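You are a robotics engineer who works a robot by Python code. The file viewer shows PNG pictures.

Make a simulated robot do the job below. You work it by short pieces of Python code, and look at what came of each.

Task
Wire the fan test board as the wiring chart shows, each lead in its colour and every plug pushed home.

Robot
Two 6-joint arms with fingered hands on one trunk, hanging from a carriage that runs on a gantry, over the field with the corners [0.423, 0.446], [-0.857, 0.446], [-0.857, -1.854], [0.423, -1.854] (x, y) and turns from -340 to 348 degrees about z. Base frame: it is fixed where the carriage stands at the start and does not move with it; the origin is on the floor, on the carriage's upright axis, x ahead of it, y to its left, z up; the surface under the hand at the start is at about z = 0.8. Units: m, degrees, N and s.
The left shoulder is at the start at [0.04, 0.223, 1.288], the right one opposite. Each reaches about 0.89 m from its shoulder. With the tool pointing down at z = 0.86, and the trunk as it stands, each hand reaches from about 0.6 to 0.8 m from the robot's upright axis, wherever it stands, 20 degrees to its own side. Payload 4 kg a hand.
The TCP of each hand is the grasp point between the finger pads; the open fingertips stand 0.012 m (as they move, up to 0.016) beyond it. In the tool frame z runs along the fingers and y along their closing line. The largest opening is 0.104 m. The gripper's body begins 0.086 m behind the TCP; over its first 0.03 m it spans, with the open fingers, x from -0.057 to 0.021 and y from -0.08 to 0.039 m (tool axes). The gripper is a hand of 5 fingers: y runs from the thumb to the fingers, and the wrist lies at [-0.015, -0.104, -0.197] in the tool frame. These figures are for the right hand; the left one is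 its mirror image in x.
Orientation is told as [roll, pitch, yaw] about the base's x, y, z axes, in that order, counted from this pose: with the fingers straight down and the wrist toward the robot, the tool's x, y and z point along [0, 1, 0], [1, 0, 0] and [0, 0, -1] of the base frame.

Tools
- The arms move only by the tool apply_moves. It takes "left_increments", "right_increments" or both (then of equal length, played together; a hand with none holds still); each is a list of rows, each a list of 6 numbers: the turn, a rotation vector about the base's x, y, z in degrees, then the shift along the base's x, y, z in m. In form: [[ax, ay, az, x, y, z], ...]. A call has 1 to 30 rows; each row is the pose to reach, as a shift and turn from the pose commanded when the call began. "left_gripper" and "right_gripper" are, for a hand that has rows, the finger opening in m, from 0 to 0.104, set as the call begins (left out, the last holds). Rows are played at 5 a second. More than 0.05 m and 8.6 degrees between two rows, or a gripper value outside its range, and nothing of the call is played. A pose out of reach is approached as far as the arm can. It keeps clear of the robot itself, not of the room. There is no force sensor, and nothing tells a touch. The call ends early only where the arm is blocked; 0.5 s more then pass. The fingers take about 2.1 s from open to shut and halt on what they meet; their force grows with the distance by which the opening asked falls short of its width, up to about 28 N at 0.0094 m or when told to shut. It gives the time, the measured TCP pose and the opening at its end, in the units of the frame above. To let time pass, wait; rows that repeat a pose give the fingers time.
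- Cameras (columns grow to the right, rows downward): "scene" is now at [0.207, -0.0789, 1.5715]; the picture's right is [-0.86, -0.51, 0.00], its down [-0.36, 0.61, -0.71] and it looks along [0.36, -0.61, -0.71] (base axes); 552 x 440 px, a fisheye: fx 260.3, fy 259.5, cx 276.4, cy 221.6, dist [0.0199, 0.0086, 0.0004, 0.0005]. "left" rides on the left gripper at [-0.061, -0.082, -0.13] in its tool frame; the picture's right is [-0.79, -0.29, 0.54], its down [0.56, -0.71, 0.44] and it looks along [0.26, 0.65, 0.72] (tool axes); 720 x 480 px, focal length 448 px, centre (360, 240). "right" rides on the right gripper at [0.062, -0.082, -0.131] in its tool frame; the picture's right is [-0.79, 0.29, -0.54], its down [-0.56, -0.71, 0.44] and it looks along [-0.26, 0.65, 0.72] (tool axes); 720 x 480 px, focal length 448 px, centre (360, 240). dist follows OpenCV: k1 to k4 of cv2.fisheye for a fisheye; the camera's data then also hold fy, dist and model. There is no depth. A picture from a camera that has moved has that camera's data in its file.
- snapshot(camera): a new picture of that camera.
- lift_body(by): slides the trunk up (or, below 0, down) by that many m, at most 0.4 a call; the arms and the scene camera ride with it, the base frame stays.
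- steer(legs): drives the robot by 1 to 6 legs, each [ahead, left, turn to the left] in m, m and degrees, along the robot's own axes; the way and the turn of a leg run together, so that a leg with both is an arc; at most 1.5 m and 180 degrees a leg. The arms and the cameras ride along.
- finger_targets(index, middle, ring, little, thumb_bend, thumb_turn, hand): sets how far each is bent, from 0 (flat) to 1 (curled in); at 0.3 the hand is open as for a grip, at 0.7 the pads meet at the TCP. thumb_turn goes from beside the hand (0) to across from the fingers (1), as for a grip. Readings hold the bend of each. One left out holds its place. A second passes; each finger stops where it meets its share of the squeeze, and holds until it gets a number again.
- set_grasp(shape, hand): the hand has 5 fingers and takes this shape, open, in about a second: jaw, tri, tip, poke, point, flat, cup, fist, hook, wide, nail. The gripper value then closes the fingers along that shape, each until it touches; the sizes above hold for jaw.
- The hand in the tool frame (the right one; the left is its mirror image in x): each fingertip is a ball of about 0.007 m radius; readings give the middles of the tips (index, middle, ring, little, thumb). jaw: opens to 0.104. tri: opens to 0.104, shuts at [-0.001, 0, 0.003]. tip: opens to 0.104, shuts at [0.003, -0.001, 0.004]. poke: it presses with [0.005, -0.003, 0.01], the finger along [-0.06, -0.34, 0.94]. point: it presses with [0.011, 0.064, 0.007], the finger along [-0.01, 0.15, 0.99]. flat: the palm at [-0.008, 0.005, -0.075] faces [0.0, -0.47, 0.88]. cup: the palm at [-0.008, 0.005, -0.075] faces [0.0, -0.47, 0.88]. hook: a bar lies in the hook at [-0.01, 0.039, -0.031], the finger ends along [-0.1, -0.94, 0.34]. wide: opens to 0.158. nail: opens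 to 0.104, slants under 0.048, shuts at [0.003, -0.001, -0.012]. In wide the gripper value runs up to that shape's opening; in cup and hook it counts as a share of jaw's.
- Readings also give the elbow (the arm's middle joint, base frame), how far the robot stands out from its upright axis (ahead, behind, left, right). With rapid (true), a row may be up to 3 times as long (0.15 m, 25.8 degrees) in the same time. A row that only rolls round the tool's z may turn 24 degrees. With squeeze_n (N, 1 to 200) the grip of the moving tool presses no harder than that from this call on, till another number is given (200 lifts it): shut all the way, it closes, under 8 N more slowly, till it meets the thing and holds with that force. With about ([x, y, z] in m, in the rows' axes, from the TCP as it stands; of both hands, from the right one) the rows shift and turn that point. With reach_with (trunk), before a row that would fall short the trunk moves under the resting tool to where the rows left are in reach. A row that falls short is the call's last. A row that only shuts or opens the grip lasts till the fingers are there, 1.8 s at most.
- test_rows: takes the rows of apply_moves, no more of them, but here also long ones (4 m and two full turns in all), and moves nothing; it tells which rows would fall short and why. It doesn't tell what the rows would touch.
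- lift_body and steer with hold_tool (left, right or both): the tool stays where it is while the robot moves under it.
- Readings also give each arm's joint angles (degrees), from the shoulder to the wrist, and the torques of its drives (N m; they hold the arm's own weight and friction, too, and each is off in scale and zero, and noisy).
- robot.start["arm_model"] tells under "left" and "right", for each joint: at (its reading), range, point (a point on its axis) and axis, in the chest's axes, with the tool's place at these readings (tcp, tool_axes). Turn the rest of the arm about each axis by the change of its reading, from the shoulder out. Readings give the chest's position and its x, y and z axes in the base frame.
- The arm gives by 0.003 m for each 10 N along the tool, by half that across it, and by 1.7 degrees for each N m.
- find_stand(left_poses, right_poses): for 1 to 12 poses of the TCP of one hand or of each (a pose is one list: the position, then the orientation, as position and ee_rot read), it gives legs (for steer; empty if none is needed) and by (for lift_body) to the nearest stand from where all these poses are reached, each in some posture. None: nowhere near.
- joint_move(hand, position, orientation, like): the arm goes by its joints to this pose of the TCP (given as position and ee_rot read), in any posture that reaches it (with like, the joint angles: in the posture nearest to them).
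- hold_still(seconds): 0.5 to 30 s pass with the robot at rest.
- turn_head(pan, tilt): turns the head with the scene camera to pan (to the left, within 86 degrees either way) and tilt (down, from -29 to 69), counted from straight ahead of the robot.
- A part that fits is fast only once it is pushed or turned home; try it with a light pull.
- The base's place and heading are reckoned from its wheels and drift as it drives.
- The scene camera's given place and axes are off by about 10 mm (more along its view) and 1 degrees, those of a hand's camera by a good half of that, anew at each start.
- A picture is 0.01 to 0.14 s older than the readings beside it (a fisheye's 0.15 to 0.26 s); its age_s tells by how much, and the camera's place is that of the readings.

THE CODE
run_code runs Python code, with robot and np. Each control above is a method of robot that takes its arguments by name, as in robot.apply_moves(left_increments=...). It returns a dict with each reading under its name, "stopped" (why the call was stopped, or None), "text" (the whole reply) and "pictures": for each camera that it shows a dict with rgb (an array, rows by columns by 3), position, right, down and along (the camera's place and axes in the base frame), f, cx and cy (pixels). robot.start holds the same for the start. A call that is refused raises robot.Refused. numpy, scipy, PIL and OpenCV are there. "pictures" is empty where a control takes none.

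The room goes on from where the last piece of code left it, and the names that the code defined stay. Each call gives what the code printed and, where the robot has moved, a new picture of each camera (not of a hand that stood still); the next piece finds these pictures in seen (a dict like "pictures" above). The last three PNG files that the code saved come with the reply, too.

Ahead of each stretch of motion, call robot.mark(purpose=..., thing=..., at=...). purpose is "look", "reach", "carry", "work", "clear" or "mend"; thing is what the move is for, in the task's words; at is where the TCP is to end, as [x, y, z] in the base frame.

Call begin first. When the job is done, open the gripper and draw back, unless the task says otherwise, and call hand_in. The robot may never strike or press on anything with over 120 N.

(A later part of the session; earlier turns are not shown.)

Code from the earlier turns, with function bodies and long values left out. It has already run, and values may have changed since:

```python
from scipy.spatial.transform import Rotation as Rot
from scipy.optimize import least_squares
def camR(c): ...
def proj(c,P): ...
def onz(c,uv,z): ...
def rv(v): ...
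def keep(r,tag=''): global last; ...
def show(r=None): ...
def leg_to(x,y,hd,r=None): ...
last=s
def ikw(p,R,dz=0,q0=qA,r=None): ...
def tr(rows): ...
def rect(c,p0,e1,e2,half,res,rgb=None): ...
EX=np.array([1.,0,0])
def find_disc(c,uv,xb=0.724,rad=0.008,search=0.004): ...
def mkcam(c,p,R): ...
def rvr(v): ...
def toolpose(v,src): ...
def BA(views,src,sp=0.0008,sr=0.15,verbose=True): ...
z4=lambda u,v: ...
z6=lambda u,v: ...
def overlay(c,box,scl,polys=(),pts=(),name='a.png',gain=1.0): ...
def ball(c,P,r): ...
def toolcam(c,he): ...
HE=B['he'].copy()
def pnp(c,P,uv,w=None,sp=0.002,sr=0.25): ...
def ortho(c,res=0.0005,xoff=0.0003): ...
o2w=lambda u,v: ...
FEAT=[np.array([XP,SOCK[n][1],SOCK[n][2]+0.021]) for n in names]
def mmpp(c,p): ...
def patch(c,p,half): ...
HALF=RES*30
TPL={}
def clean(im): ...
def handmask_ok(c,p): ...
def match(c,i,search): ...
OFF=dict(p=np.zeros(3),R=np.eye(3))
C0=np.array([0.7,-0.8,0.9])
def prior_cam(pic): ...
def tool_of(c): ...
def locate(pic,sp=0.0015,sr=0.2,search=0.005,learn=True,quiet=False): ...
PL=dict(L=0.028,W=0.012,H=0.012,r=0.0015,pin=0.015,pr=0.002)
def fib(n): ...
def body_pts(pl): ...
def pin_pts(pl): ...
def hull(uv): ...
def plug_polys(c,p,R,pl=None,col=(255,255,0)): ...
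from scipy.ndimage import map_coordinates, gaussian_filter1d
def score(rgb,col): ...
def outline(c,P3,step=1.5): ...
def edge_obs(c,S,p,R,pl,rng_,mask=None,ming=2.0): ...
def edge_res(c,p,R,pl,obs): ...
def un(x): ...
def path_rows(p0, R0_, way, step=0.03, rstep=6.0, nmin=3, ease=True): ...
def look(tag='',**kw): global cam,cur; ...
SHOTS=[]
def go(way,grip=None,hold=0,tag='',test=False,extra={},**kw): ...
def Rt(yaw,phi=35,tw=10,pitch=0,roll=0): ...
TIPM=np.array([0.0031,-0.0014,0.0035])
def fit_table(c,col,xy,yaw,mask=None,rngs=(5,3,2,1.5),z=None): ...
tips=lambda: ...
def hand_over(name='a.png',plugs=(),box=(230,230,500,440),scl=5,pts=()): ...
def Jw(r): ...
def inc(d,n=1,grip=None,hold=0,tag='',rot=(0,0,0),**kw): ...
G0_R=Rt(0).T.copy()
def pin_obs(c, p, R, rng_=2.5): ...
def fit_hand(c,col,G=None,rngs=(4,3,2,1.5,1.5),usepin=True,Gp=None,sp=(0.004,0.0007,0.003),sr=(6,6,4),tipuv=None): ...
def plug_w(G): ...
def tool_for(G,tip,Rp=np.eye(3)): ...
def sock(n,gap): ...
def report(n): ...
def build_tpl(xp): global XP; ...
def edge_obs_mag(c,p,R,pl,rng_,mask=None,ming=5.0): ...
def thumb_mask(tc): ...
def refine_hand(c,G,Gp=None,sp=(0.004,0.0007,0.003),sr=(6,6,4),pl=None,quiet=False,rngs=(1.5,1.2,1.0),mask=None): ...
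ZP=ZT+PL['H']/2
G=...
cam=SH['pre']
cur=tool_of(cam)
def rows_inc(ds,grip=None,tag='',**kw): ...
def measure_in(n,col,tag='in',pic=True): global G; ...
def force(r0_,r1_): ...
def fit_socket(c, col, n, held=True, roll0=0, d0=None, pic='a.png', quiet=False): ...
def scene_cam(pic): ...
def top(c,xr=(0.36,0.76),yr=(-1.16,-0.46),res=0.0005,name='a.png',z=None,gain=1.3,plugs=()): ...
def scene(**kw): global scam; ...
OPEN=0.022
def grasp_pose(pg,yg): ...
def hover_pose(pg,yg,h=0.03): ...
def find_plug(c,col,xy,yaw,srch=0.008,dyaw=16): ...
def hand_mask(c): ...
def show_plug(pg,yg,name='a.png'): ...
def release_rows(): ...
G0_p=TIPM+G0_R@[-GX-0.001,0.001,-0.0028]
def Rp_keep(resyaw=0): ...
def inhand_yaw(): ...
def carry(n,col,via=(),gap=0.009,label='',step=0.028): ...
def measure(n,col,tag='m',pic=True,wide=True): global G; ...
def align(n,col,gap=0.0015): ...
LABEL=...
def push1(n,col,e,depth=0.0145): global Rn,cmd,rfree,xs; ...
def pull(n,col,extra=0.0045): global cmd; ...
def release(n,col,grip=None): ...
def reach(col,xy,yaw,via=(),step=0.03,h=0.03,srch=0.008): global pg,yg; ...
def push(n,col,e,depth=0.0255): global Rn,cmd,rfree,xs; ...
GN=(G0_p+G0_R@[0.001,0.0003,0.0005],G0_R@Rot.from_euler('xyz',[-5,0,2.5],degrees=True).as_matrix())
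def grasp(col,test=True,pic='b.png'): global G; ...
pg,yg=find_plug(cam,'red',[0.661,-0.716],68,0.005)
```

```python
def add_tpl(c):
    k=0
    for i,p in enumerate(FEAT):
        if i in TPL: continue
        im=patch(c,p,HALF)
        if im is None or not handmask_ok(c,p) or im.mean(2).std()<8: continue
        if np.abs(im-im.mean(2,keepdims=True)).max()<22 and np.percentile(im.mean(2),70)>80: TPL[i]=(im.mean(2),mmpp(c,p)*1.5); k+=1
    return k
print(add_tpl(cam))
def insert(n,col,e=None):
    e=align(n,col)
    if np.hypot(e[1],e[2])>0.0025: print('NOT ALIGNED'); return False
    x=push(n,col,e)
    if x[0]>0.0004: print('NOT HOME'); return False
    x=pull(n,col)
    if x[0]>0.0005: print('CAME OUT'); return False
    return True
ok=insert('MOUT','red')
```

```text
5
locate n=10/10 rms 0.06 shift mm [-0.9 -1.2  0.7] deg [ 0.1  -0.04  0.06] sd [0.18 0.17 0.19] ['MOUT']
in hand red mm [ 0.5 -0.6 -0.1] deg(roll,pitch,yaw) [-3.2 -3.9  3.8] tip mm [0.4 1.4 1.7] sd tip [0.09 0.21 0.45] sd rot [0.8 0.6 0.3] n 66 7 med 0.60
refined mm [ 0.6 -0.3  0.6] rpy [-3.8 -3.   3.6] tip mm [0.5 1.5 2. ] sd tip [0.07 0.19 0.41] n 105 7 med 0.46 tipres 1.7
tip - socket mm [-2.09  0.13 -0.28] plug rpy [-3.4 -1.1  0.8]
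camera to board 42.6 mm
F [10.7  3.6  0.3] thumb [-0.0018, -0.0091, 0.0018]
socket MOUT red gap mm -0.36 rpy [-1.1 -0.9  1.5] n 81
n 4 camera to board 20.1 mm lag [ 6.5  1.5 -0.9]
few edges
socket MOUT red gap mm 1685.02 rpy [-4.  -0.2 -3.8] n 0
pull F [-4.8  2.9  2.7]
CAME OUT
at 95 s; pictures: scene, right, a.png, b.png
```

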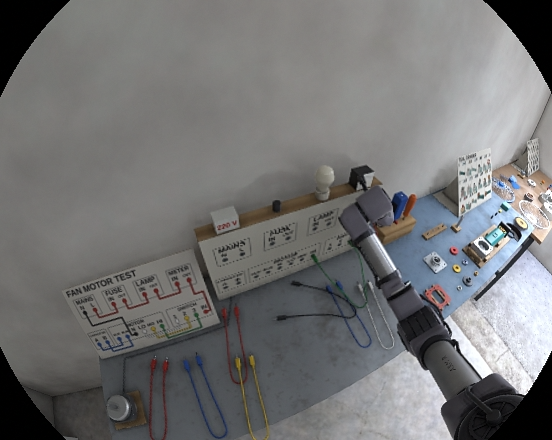

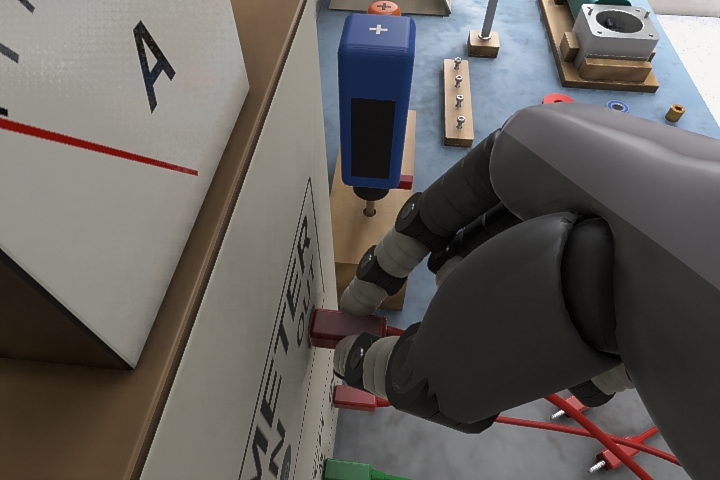

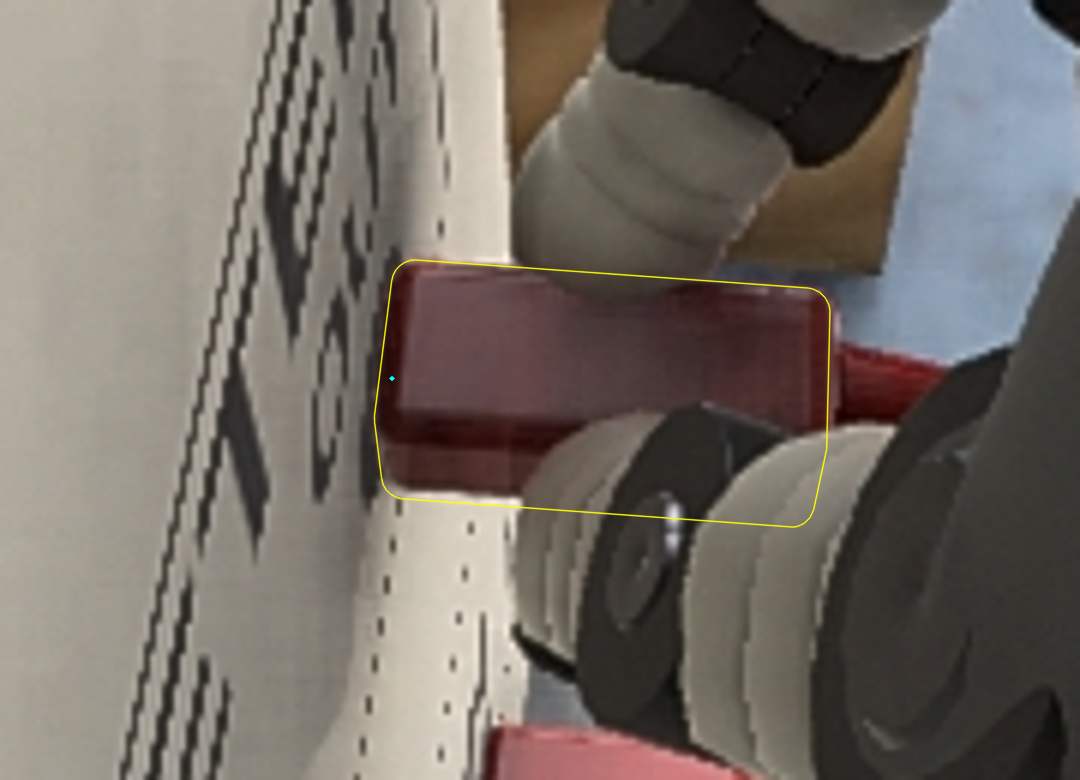

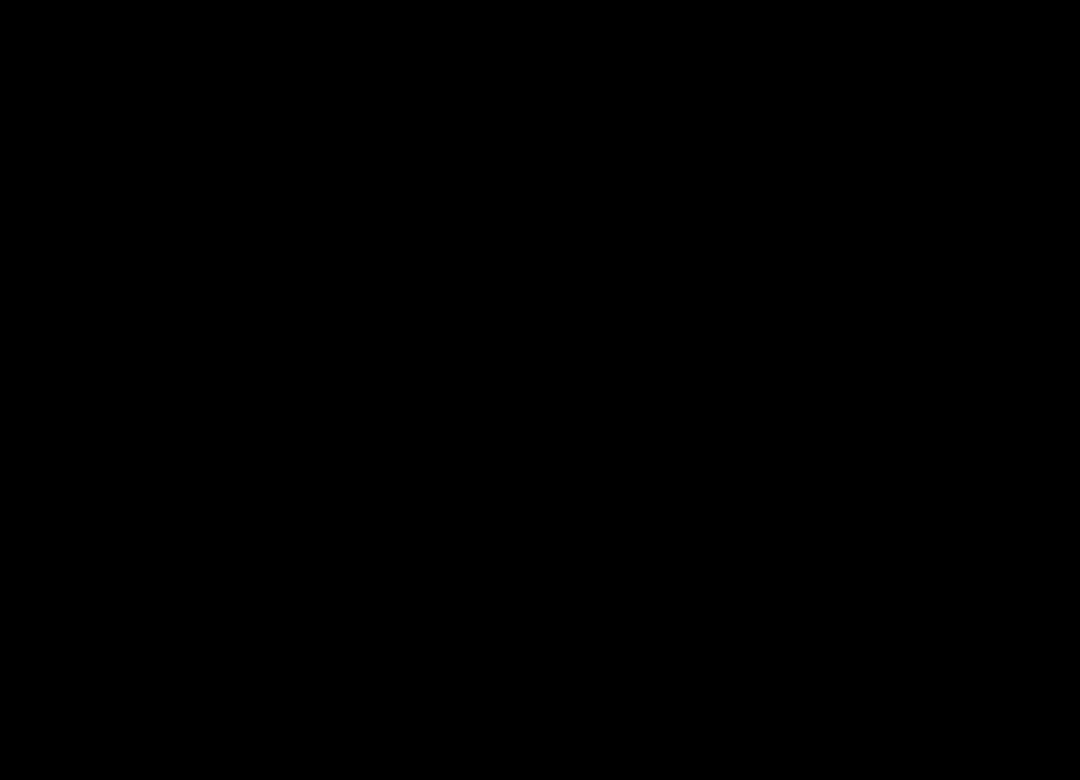

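```python
import inspect
def fit_socket(c,col,n,held=True,roll0=0,d0=None,pic='a.png',quiet=False):
    S=score(c['rgb'],col); mask=thumb_mask(toolcam(c,HE)) if held else hand_mask(c)
    def un(x): R=Rot.from_euler('xyz',x[1:],degrees=True).as_matrix(); return sock(n,0)-R[:,0]*(x[0]+PL['L']/2),R
    best=None
    for g in np.arange(-0.001,0.0145,0.001):
        for yw in (-6,-3,0,3,6):
            x=np.array([g,roll0,-2,yw]); p,R=un(x); P3=body_pts(PL)@R.T+p; ob=outline(c,P3)
            u=proj(c,np.array([P3[a]*(1-t)+P3[b]*t for a,b,t,_ in ob])); nn=np.array([o[3] for o in ob])
            d=map_coordinates(S,(u-2*nn)[:,::-1].T,order=1,mode='nearest')-map_coordinates(S,(u+2*nn)[:,::-1].T,order=1,mode='nearest')
            v=np.sqrt(np.clip(d,0,None)).mean()
            if best is None or v>best[0]: best=(v,x)
    x=best[1]; x00=x.copy()
    for k,rg_ in enumerate((3,2,1.5,1.2)):
        p,R=un(x); o=edge_obs(c,S,p,R,PL,rg_,mask) if k<2 else edge_obs_mag(c,p,R,PL,rg_,mask)
        if len(o)<8: print('few edges'); continue
        def g(x):
            r=edge_res(c,*un(x),PL,o)/0.45; r=np.sign(r)*np.sqrt(np.log1p(r**2)); return np.r_[r,(x[0]-x00[0])/0.002,(x[1]-roll0)/8,x[2]/4,x[3]/6]
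        x=least_squares(g,x,x_scale=[1e-3,1,1,1]).x
    if not quiet: print('socket',n,col,'gap mm %.2f'%(x[0]*1e3),'rpy',np.round(x[1:],1),'n',len(o),'feat',c['n'])
    if pic:
        u=proj(c,un(x)[0])[0].astype(int); overlay(c,(u[0]-90,u[1]-55,u[0]+70,u[1]+55),5,plug_polys(c,*un(x))[:1],[(proj(c,sock(n,0)),(0,255,255))],name=pic,gain=1.4)
    return x
x=fit_socket(cam,'red','MOUT',pic='b.png')
if x[0]<0.0005: release('MOUT','red')
scene();
```

```text
socket MOUT red gap mm -1.98 rpy [12.2 -5.8 -3.2] n 85 feat 0
socket MOUT red gap mm 0.07 rpy [-3.   0.4 -1.5] n 141 feat 8
at 96 s; pictures: scene, right, b.png, c.png, a.png
```

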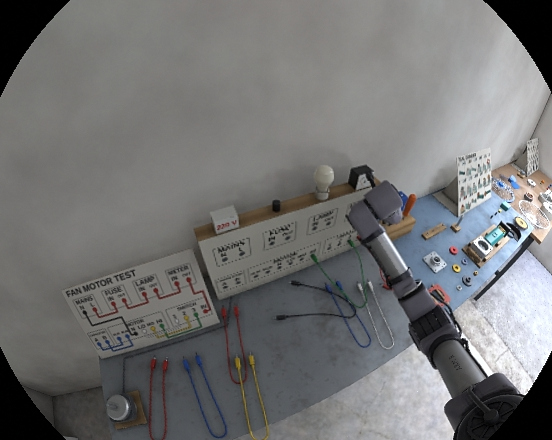

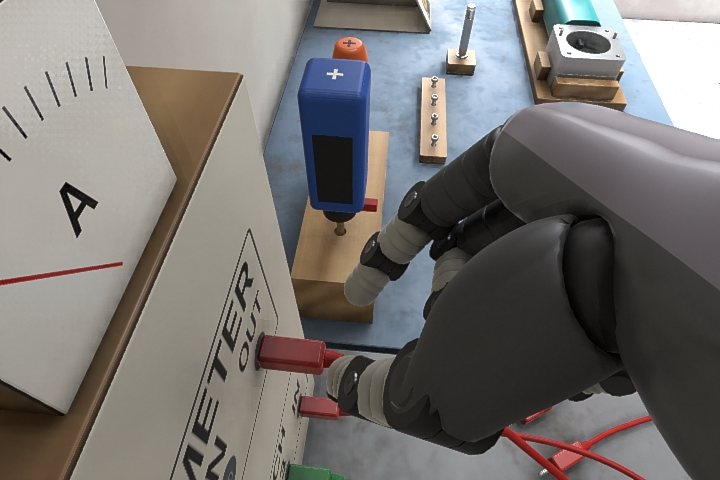

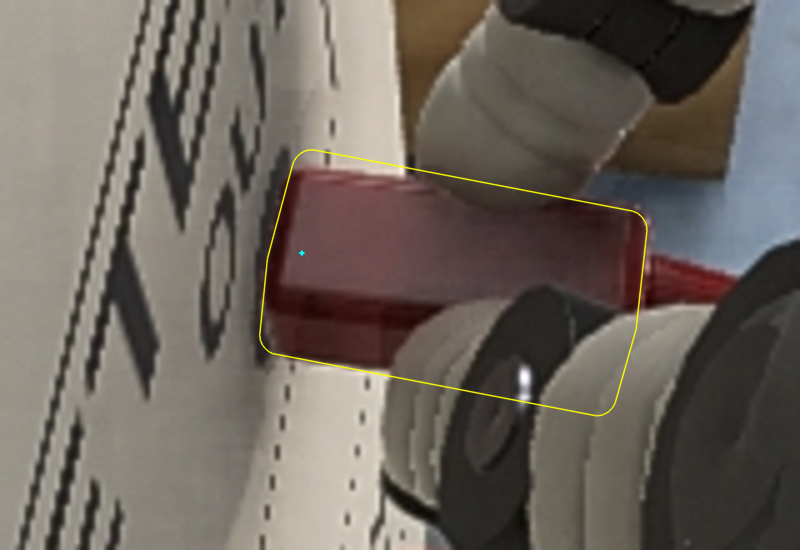

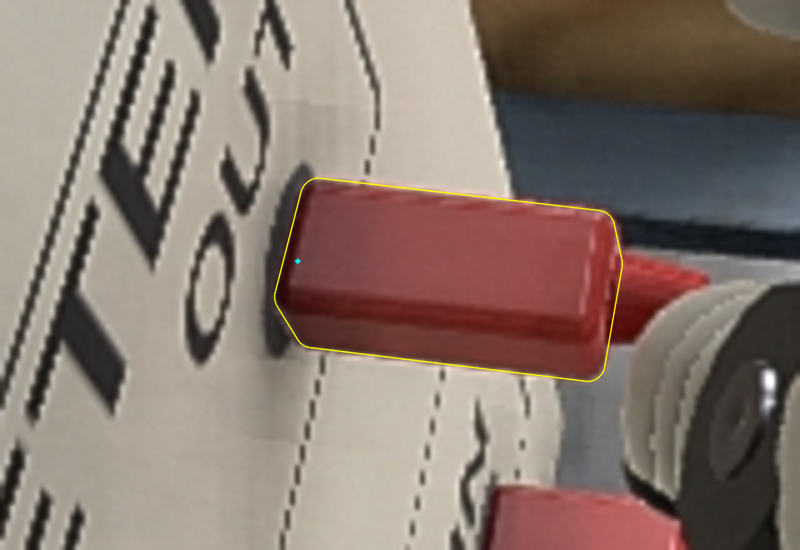

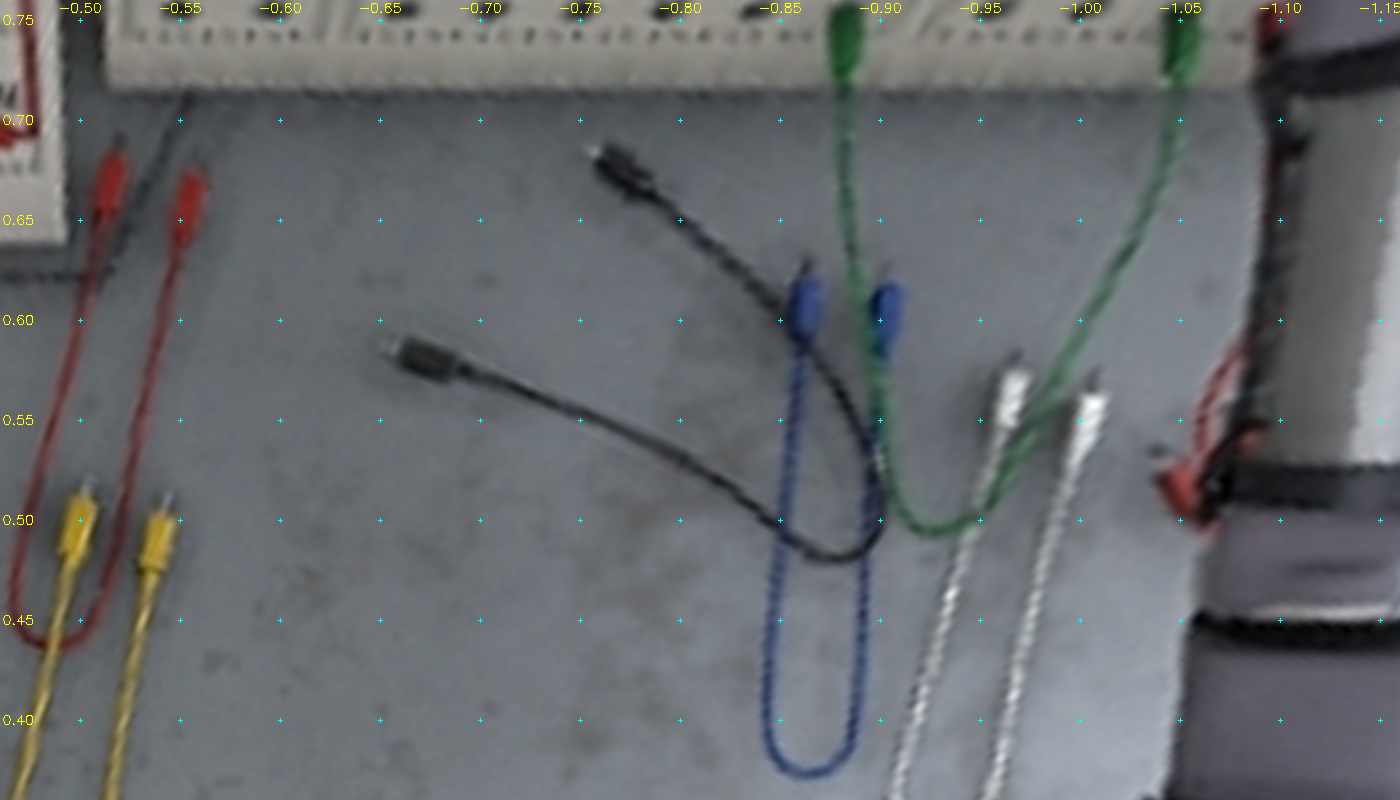

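```python
reach('black',[0.676,-0.773],47,via=[(0.635,-0.97,1.035,5),(0.63,-0.83,0.94,32)],step=0.035)
```

```text
q [6.7, 15.1, 0.0, 93.2, -2.3, -58.6, 78.5]
locate n=13/13 rms 0.07 shift mm [0.6 0.4 0.2] deg [-0.05  0.03 -0.04] sd [0.25 0.11 0.2 ] ['MN', 'LO', 'MID', 'S1', 'S2']
plug black [ 0.6786 -0.7647 50.6521] n 88 med 0.23
at 100 s; pictures: scene, right, a.png
```

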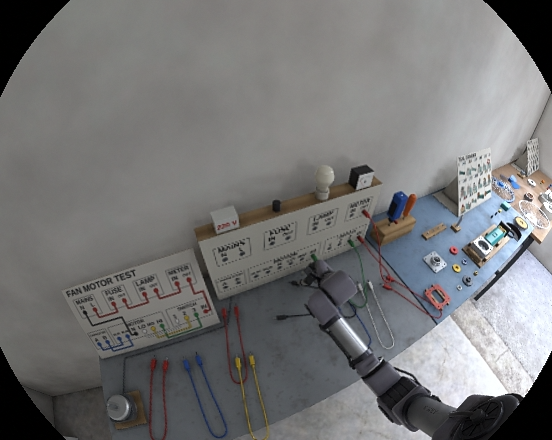

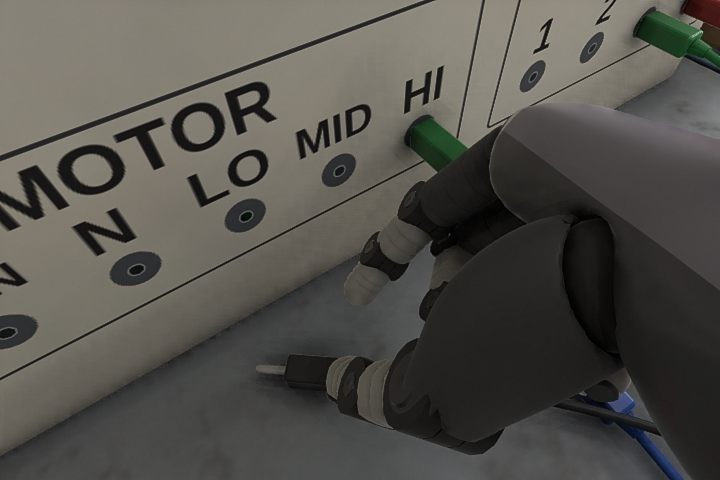

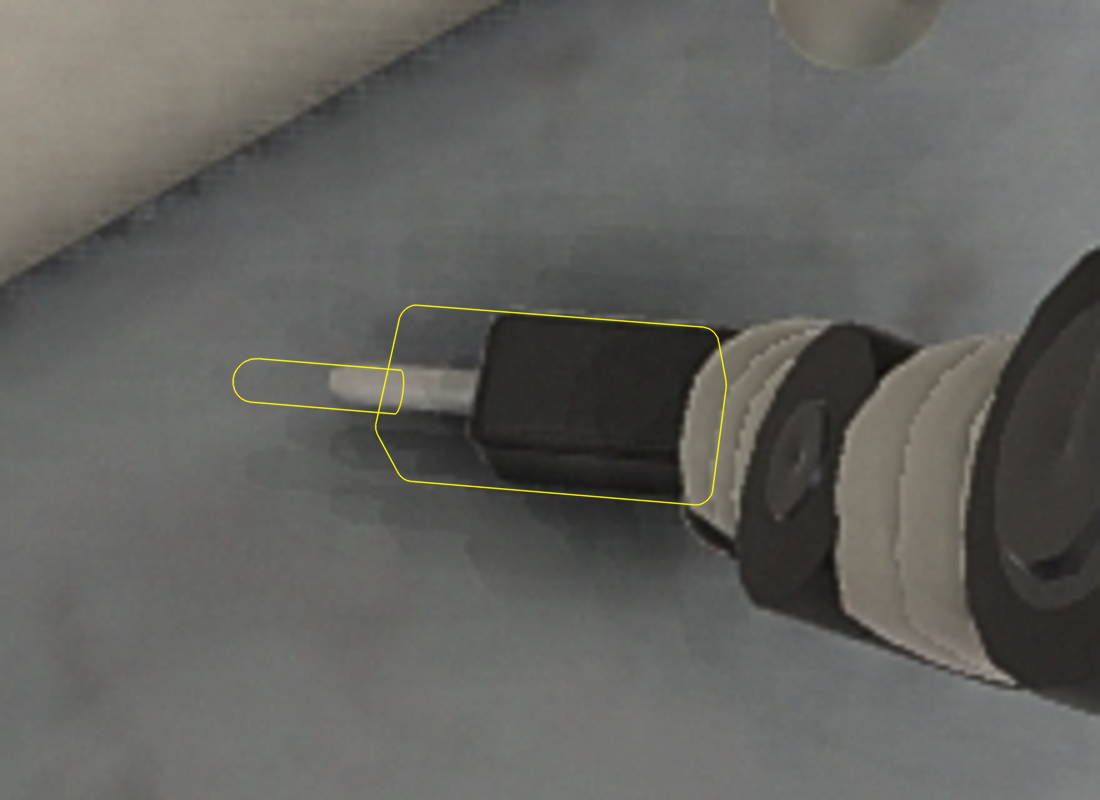

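```python
def find_plug(c,col,xy,yaw,srch=0.008,dyaw=16):
    S=score(c['rgb'],col); best=None; mask=hand_mask(c)
    for yw in yaw+np.arange(-dyaw,dyaw+1,4):
        p=np.array([xy[0],xy[1],ZP]); R=rv([0,0,yw]); P3=body_pts(PL)@R.T+p; ob=outline(c,P3,2.0)
        Q=np.array([P3[a]*(1-t)+P3[b]*t for a,b,t,_ in ob]); nn=np.array([o[3] for o in ob])
        g=np.arange(-srch,srch+1e-6,0.001); D=np.array([[a,b,0] for a in g for b in g])
        u=proj(c,(D[:,None]+Q[None]).reshape(-1,3)).reshape(len(D),-1,2)
        m=lambda u,S=S:map_coordinates(S,[u[...,1],u[...,0]],order=1,mode='nearest')
        w=1-m(u,mask.astype(np.float32))
        v=(np.sqrt(np.clip(m(u-2*nn)-m(u+2*nn),0,None))*w).sum(1)/(w.sum(1)+10); j=v.argmax()
        if best is None or v[j]>best[0]: best=(v[j],p+D[j],yw)
    x=np.r_[best[1][:2],best[2]]; x00=x.copy(); un=lambda x:(np.array([x[0],x[1],ZP]),rv([0,0,x[2]])); med=-1
    for k,rg_ in enumerate((3,2,1.5,1.2)):
        o=edge_obs(c,S,*un(x),PL,rg_,mask) if k<2 else edge_obs_mag(c,*un(x),PL,rg_,mask)
        if len(o)<8: print('few edges'); continue
        r=least_squares(lambda x:np.r_[edge_res(c,*un(x),PL,o),(x-x00)/[0.01,0.01,20]],x,x_scale=[1e-3,1e-3,1],loss='cauchy',f_scale=0.4); x=r.x; med=np.median(np.abs(r.fun))
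    print('plug',col,np.round(x,4),'n',len(o),'med %.2f'%med)
    return un(x)[0],x[2]
def show_plug(pg,yg,name='a.png'):
    u=proj(cam,pg)[0].astype(int); overlay(cam,(u[0]-100,u[1]-70,u[0]+100,u[1]+70),4,plug_polys(cam,pg,rv([0,0,yg])),name=name,gain=1.4)
pg,yg=find_plug(cam,'black',[0.676,-0.773],47); show_plug(pg,yg)
for p_,y_ in (([0.60,-0.66,0.95],25),([0.58,-0.64,0.93],35)):
    print(ikw(p_,Rt(y_),q0=last['right_joint angles'])); tr(path_rows(*cur,[(np.array(p_),Rt(y_))]))
tr(path_rows(*cur,[(np.array([0.64,-0.72,0.88]),Rt(0)),(np.array([0.70,-0.731,0.867]),Rt(-3))]))
```

```text
plug black [ 0.6738 -0.7708 48.6405] n 96 med 0.35
(array([ 10., -20.,   0., 108., -47., -79.,  86.]), 0.0, 3)
right hand would fall short: row 6, 7, 8 (row 6: the arm would meet the robot's body; short by 0.015 m and 2.0 degrees; another posture of the arm reaches the last pose; with reach_with the robot looks for a place from which the rows are in reach)
(array([  4., -23.,   0., 112., -42., -73.,  76.]), 0.0, 0)
right hand would fall short: row 7, 8, 9 (row 7: the arm would meet the robot's body; short by 0.024 m and 1.0 degrees; another posture of the arm reaches the last pose; with reach_with the robot looks for a place from which the rows are in reach)
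every row is in reach
at 100 s; pictures: scene, a.png
```

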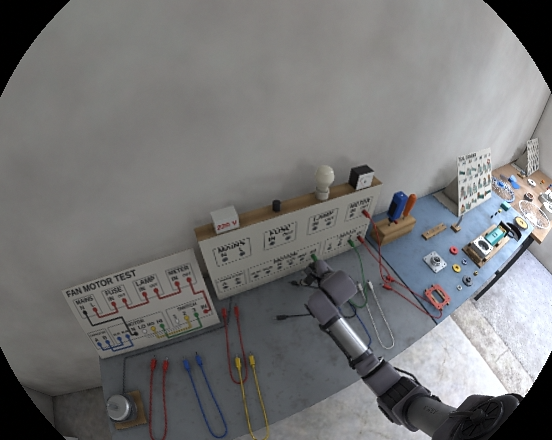

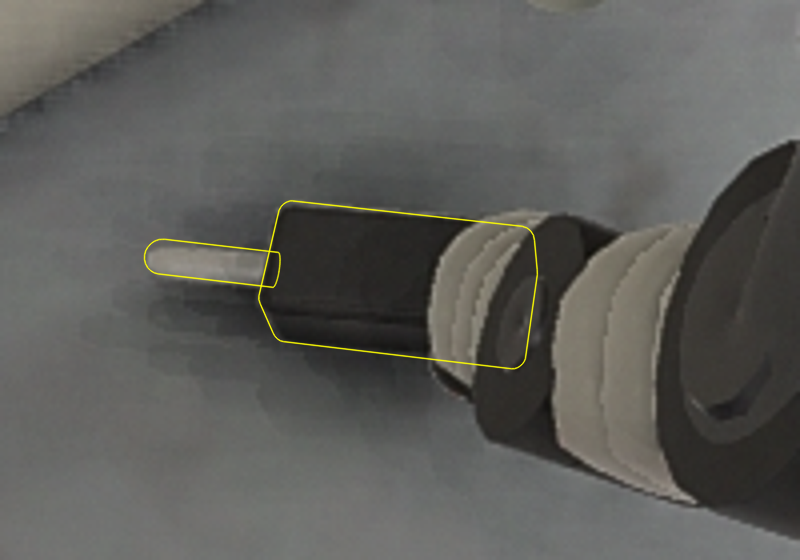

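```python
def steer_to(x,y,hd,hold=None,relook=True):
    global cur
    b0=np.array(last['robot x, y, heading']); kw={'hold_tool':hold} if hold else {}
    keep(robot.steer(legs=[leg_to(x,y,hd)],**kw)); print('base',last['robot x, y, heading'],'q',last['right_joint angles'])
    if relook: reloc()
def reloc(tag='steer'):
    global cam,cur
    pic=robot.snapshot(camera='right')['pictures']['right']
    c0=prior_cam(pic); c=locate(pic,sp=0.006,sr=0.4,search=0.012,learn=False)
    if c['n']>=6:
        dR=camR(c)@camR(c0).T; yaw=Rot.from_matrix(dR).as_rotvec()[2]; Rz=rvr([0,0,yaw])
        t0=tool_of(c0)[0]; t1=tool_of(c)[0]
        pn=t1-C0-Rz@(t0-C0-OFF['p']); pn[2]=OFF['p'][2]; OFF['p']=pn; OFF['R']=Rz@OFF['R']
        c=locate(pic,quiet=True); print('OFF',np.round(OFF['p']*1e3,1),np.round(np.degrees(Rot.from_matrix(OFF['R']).as_rotvec()[2]),2))
    cam=c; cur=tool_of(c); SHOTS.append((tag,pic,last,cam))
if grasp('black'):
    robot.mark(purpose='carry',thing='black lead plug to MOTOR N',at=[0.675,-0.731,0.868])
    go([(cur[0]+[-0.008,0,0.03],cur[1]),(np.array([0.635,-0.775,0.895]),Rt(22))],step=0.025,test=True)
    steer_to(0.04,-0.32,10); scene();
```

```text
plug black [ 0.6736 -0.7709 50.9097] n 107 med 0.22
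down err mm [0.7 0.1 0.7] n 4
w 0.0063 tips z [0.8103 0.8096] [0.0002, -0.0131, 0.0033]
base [0.0413, -0.3179, 10.2] q [8.4, 2.6, 0.0, 101.1, -28.2, -77.5, 98.1]
locate n=13/13 rms 0.10 shift mm [0.5 0.3 0.8] deg [0.02 0.09 0.08] sd [0.39 0.19 0.35] ['A', 'B', 'AUX', 'RUN', 'MN', 'LO', 'MID']
OFF [ 1.8 -0.8 -1.2] 0.18
at 109 s; pictures: scene, right, left, b.png, a.png
```

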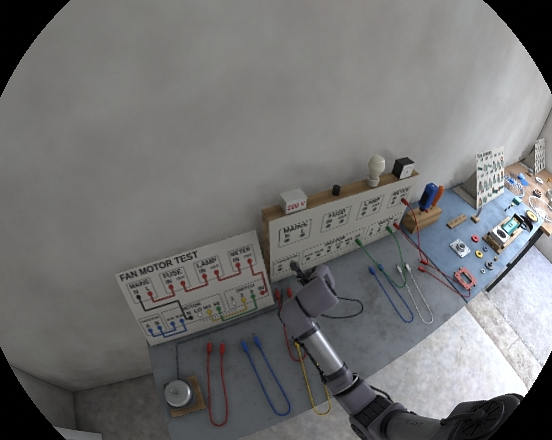

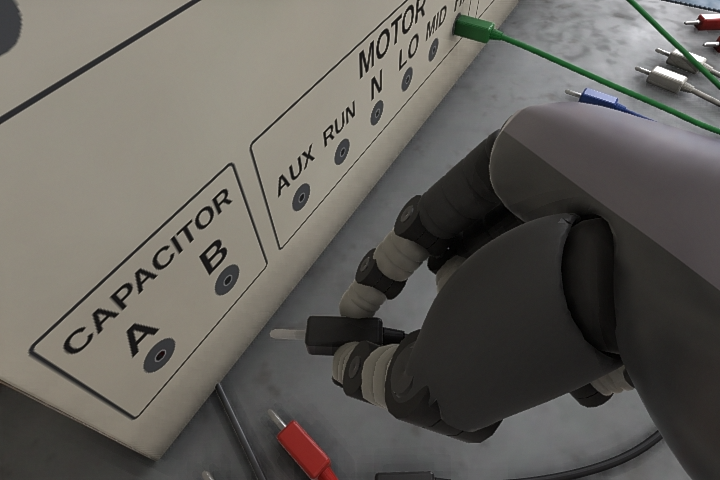

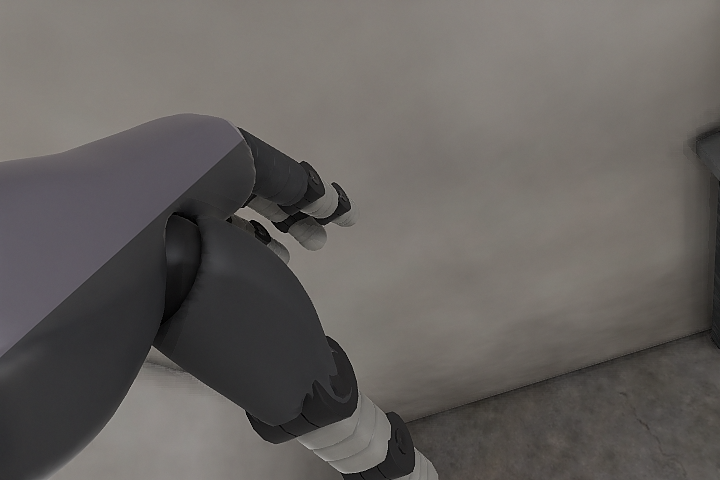

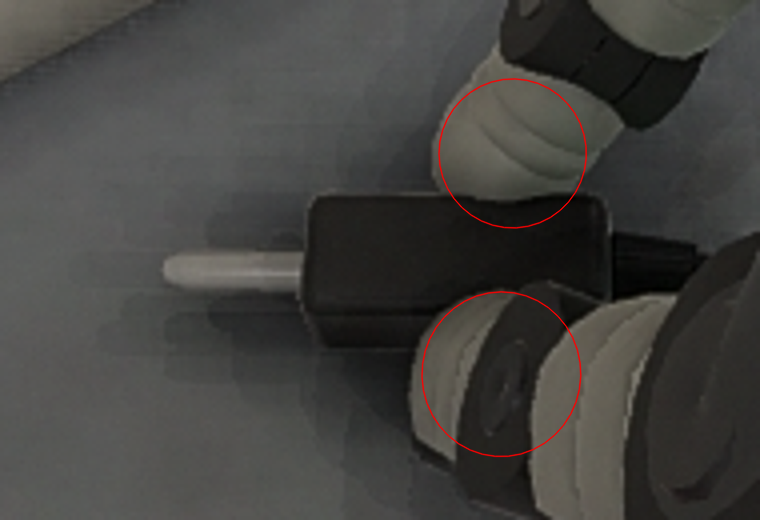

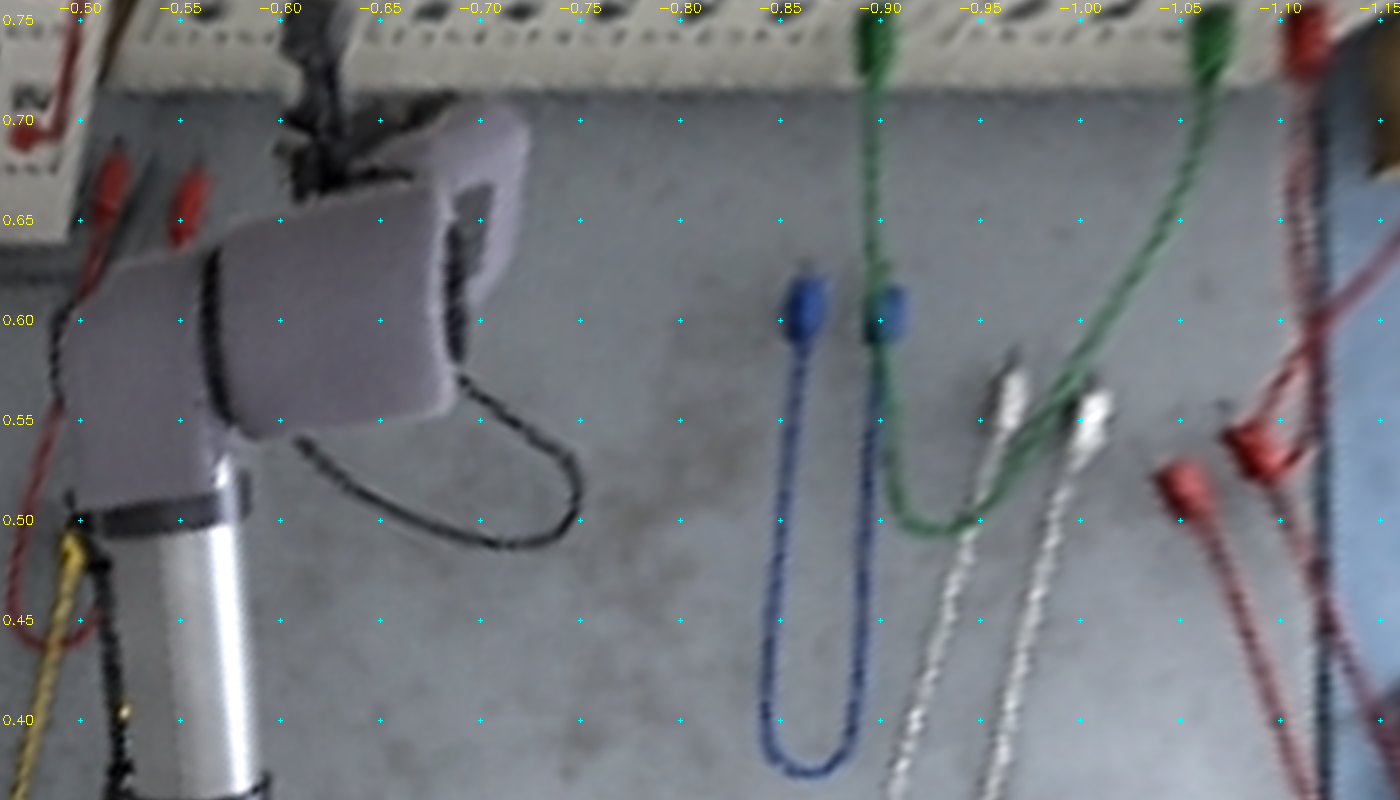

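```python
def Rp_keep(resyaw=0):
    Rtool=Rt(0); R=Rtool@G[1]; a=R[:,0]; b=rv([0,0,resyaw])@EX; ax=np.cross(a,b); s_=np.linalg.norm(ax)
    return rvr(ax/max(s_,1e-9)*np.arcsin(s_))@R
def carry(n,col,via=(),gap=0.009,label='',step=0.028,up=True):
    pf,Rf=tool_for(G,sock(n,gap),Rp_keep(np.clip(inhand_yaw()*0.4,0,4)))
    robot.mark(purpose='carry',thing='%s lead plug to %s'%(col,LABEL[n]),at=pf.tolist())
    way=[(cur[0]+[-0.006,0,0.025],cur[1])] if up else []
    way+=[(np.array(v[:3]),Rf if len(v)==3 else Rt(v[3])) for v in via]+[(pf+[-0.015,0,0.002],Rf),(pf,Rf)]
    go(way,step=step,rstep=7,test=True,hold=1)
    print('w',last['right_gripper_width'],last['right_fingertips'][4],'q',last['right_joint angles'])
    return measure(n,col,'pre')
e=carry('MN','black',via=[(0.648,-0.69,0.885)],up=False)
```

```text
w 0.0087 [0.0002, -0.0131, 0.0033] q [15.5, 16.7, 0.0, 82.2, -24.8, -80.5, 121.6]
locate n=15/15 rms 0.09 shift mm [-0.1 -1.4  0.5] deg [ 0.09  0.06 -0.08] sd [0.16 0.06 0.13] ['RUN', 'MN', 'LO', 'MID', 'S1', 'S2']
in hand black mm [0.4 1.  1.1] deg(roll,pitch,yaw) [-5.6  0.5  4.3] tip mm [0.3 3.1 0.8] sd tip [0.12 0.24 0.53] sd rot [0.7 0.6 0.3] n 73 7 med 0.42
refined mm [0.3 1.2 1.5] rpy [-5.7  0.6  4.3] tip mm [0.2 3.2 1.1] sd tip [0.07 0.2  0.45] n 108 7 med 0.48 tipres 0.2
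tip - socket mm [-10.54   2.43   1.63] plug rpy [-5.8  1.1  2.8]
camera to board 56.8 mm
at 111 s; pictures: scene, right, a.png
```

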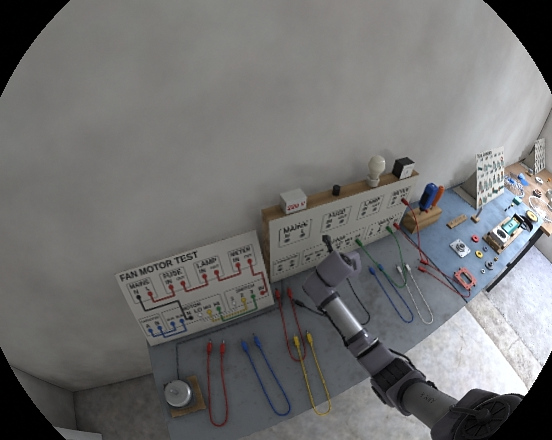

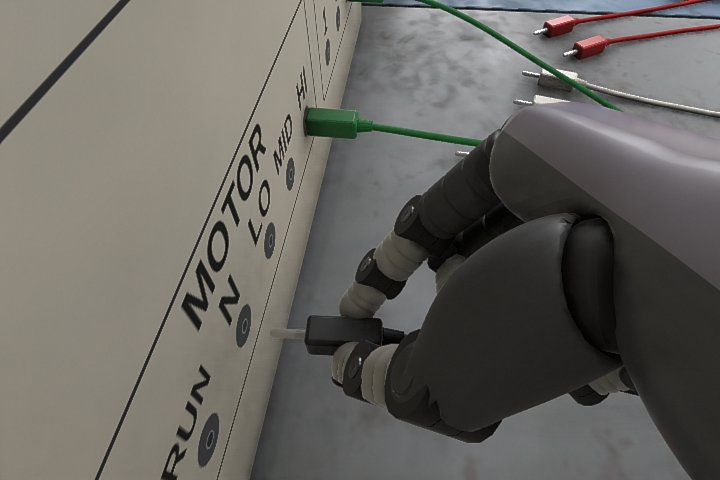

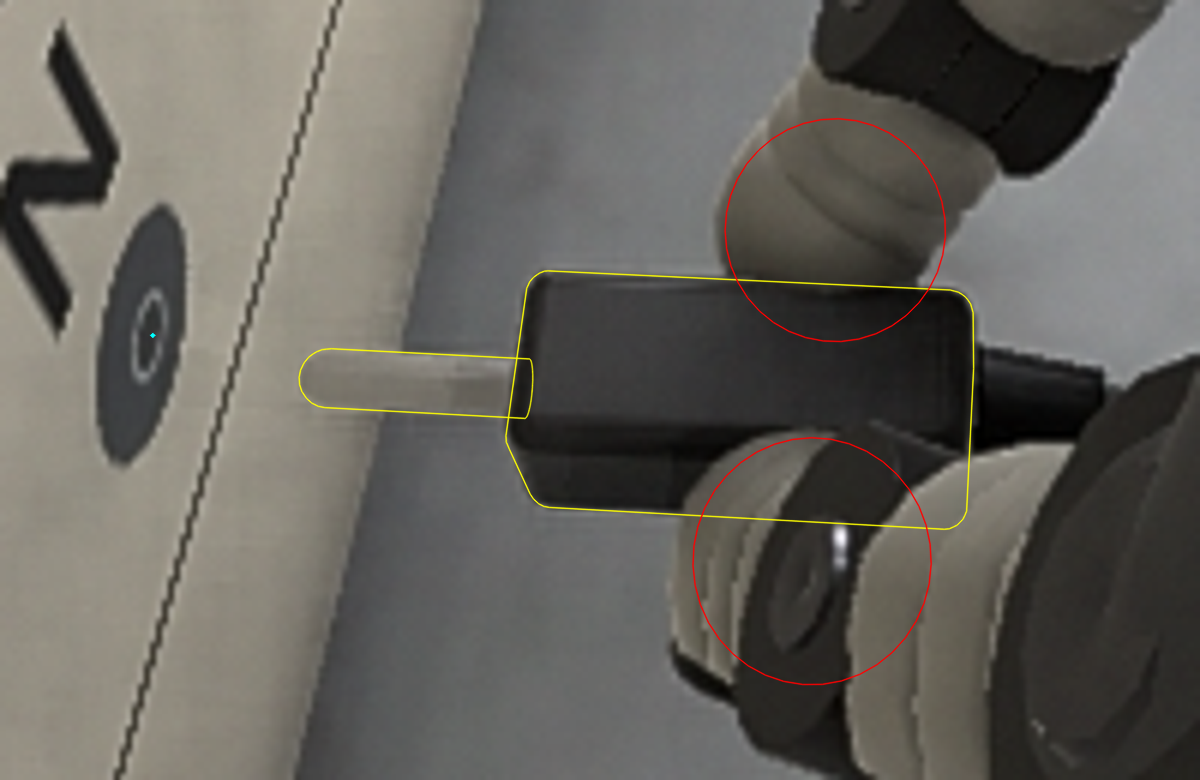

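```python
ok=insert('MN','black')
if ok: release('MN','black'); scene()
```

```text
locate n=12/12 rms 0.11 shift mm [-0.1 -1.   1.6] deg [-0.01  0.04 -0.06] sd [0.19 0.12 0.2 ] ['MN', 'LO', 'MID']
in hand black mm [0.4 1.  1.1] deg(roll,pitch,yaw) [-6.   1.1  4.2] tip mm [0.3 3.  0.4] sd tip [0.12 0.24 0.53] sd rot [0.7 0.6 0.3] n 73 7 med 0.59
refined mm [0.3 1.1 1.5] rpy [-6.1  1.4  4.2] tip mm [0.2 3.1 0.7] sd tip [0.07 0.19 0.44] n 109 7 med 0.50 tipres 0.1
tip - socket mm [-1.47 -1.01 -1.08] plug rpy [-6.2  0.8  0.8]
camera to board 48.1 mm
F [11.5  2.7 -1.5] thumb [-0.0015, -0.0106, 0.0028]
socket MN black gap mm -1.72 rpy [-8.4 -6.8  4.2] n 92 feat 7
n 7 camera to board 26.6 mm lag [6.9 1.6 0.4]
socket MN black gap mm -1.76 rpy [-5.  -6.1  1.6] n 98 feat 7
pull F [-3.4  0.4  1.6]
socket MN black gap mm -1.95 rpy [-3.9 -4.9  0.3] n 135 feat 11
at 116 s; pictures: scene, right, b.png, c.png, a.png
```

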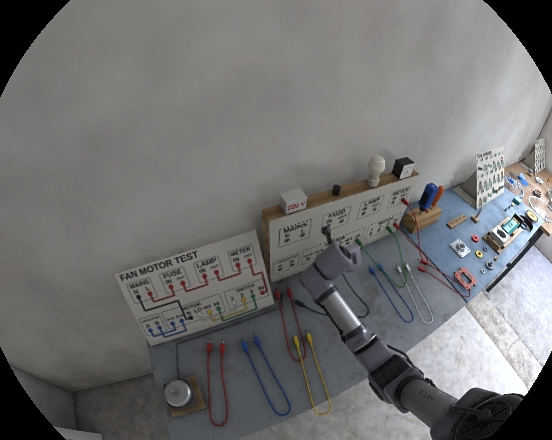

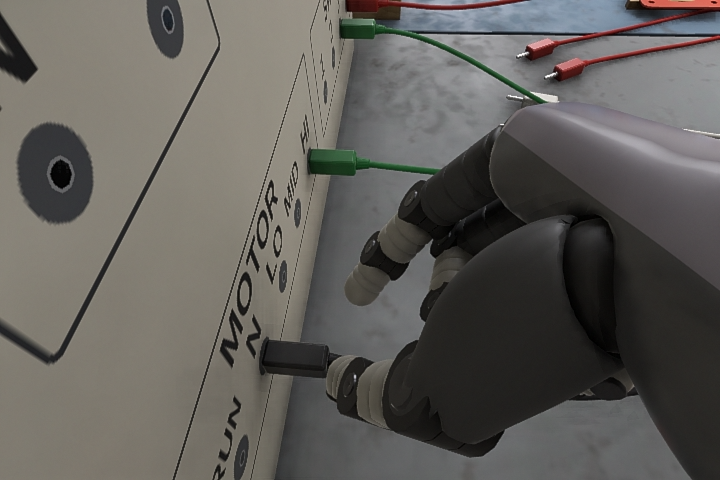

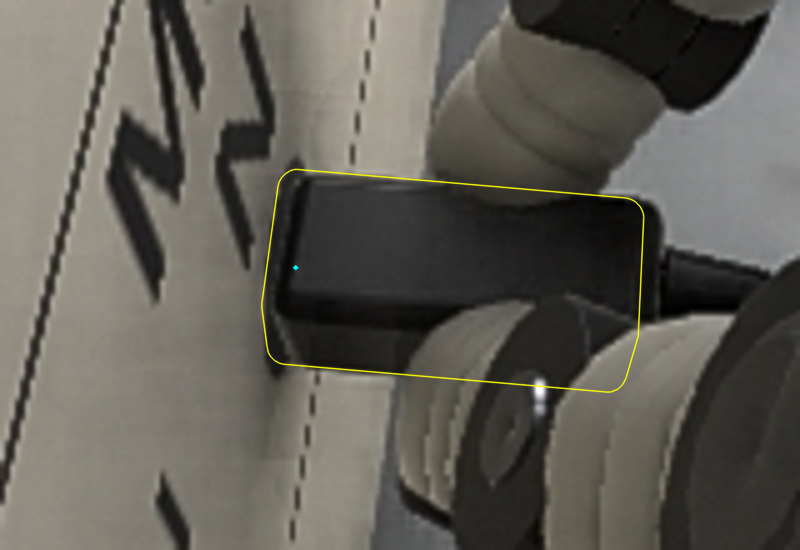

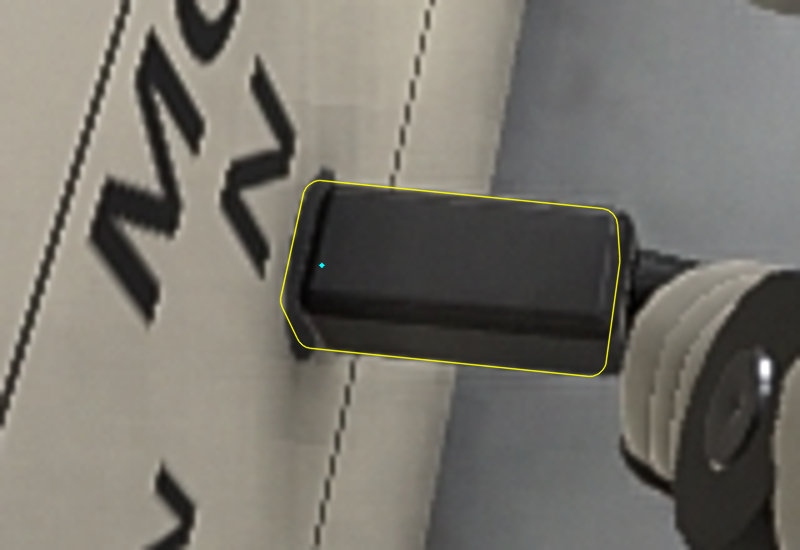

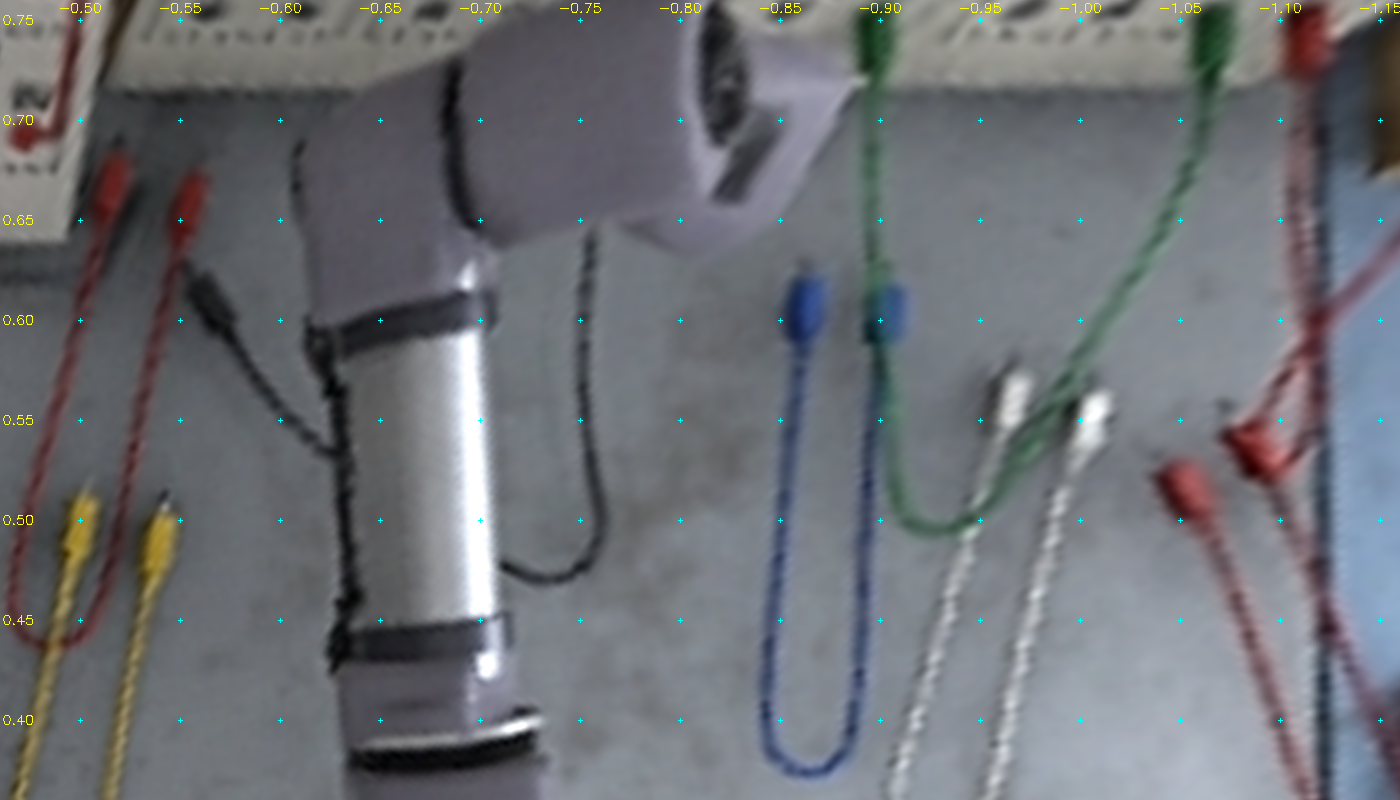

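```python
pg=np.array([0.6022,-0.9015,ZP]); yg=-4.3; Rb=Rt(yg)
tp=lambda x,y,z,R=Rb:(np.array([x,y,z])-R@TIPM,R)
robot.mark(purpose='reach',thing='blue lead plug',at=grasp_pose(pg,yg)[0].tolist())
go([tp(0.645,-0.785,0.885),tp(0.63,-0.815,0.835),tp(0.626,-0.845,0.823),tp(0.622,-0.88,0.823),tp(0.612,-0.903,0.824)],step=0.018,test=True,grip=OPEN); show()
look('hover'); pg,yg=find_plug(cam,'blue',pg,yg,0.004); show_plug(pg,yg)
```

```text
t 119.7 pos [0.6081, -0.9025, 0.8242] rot [34.5, 6.0, -102.7] w 0.0227 q [1.5, 38.1, 0.0, 76.4, -4.8, -65.4, 131.2] base [0.0427, -0.3203, 10.1] chest [0.0407, -0.3215, 1.2878]
locate n=3/3 rms 0.09 shift mm [-0.4 -0.7  0.4] deg [ 0.01 -0.02 -0.09] sd [0.62 0.36 0.61] ['S1', 'S2']
plug blue [ 0.6021 -0.9015 -2.7718] n 54 med 0.24
at 120 s; pictures: scene, right, a.png
```

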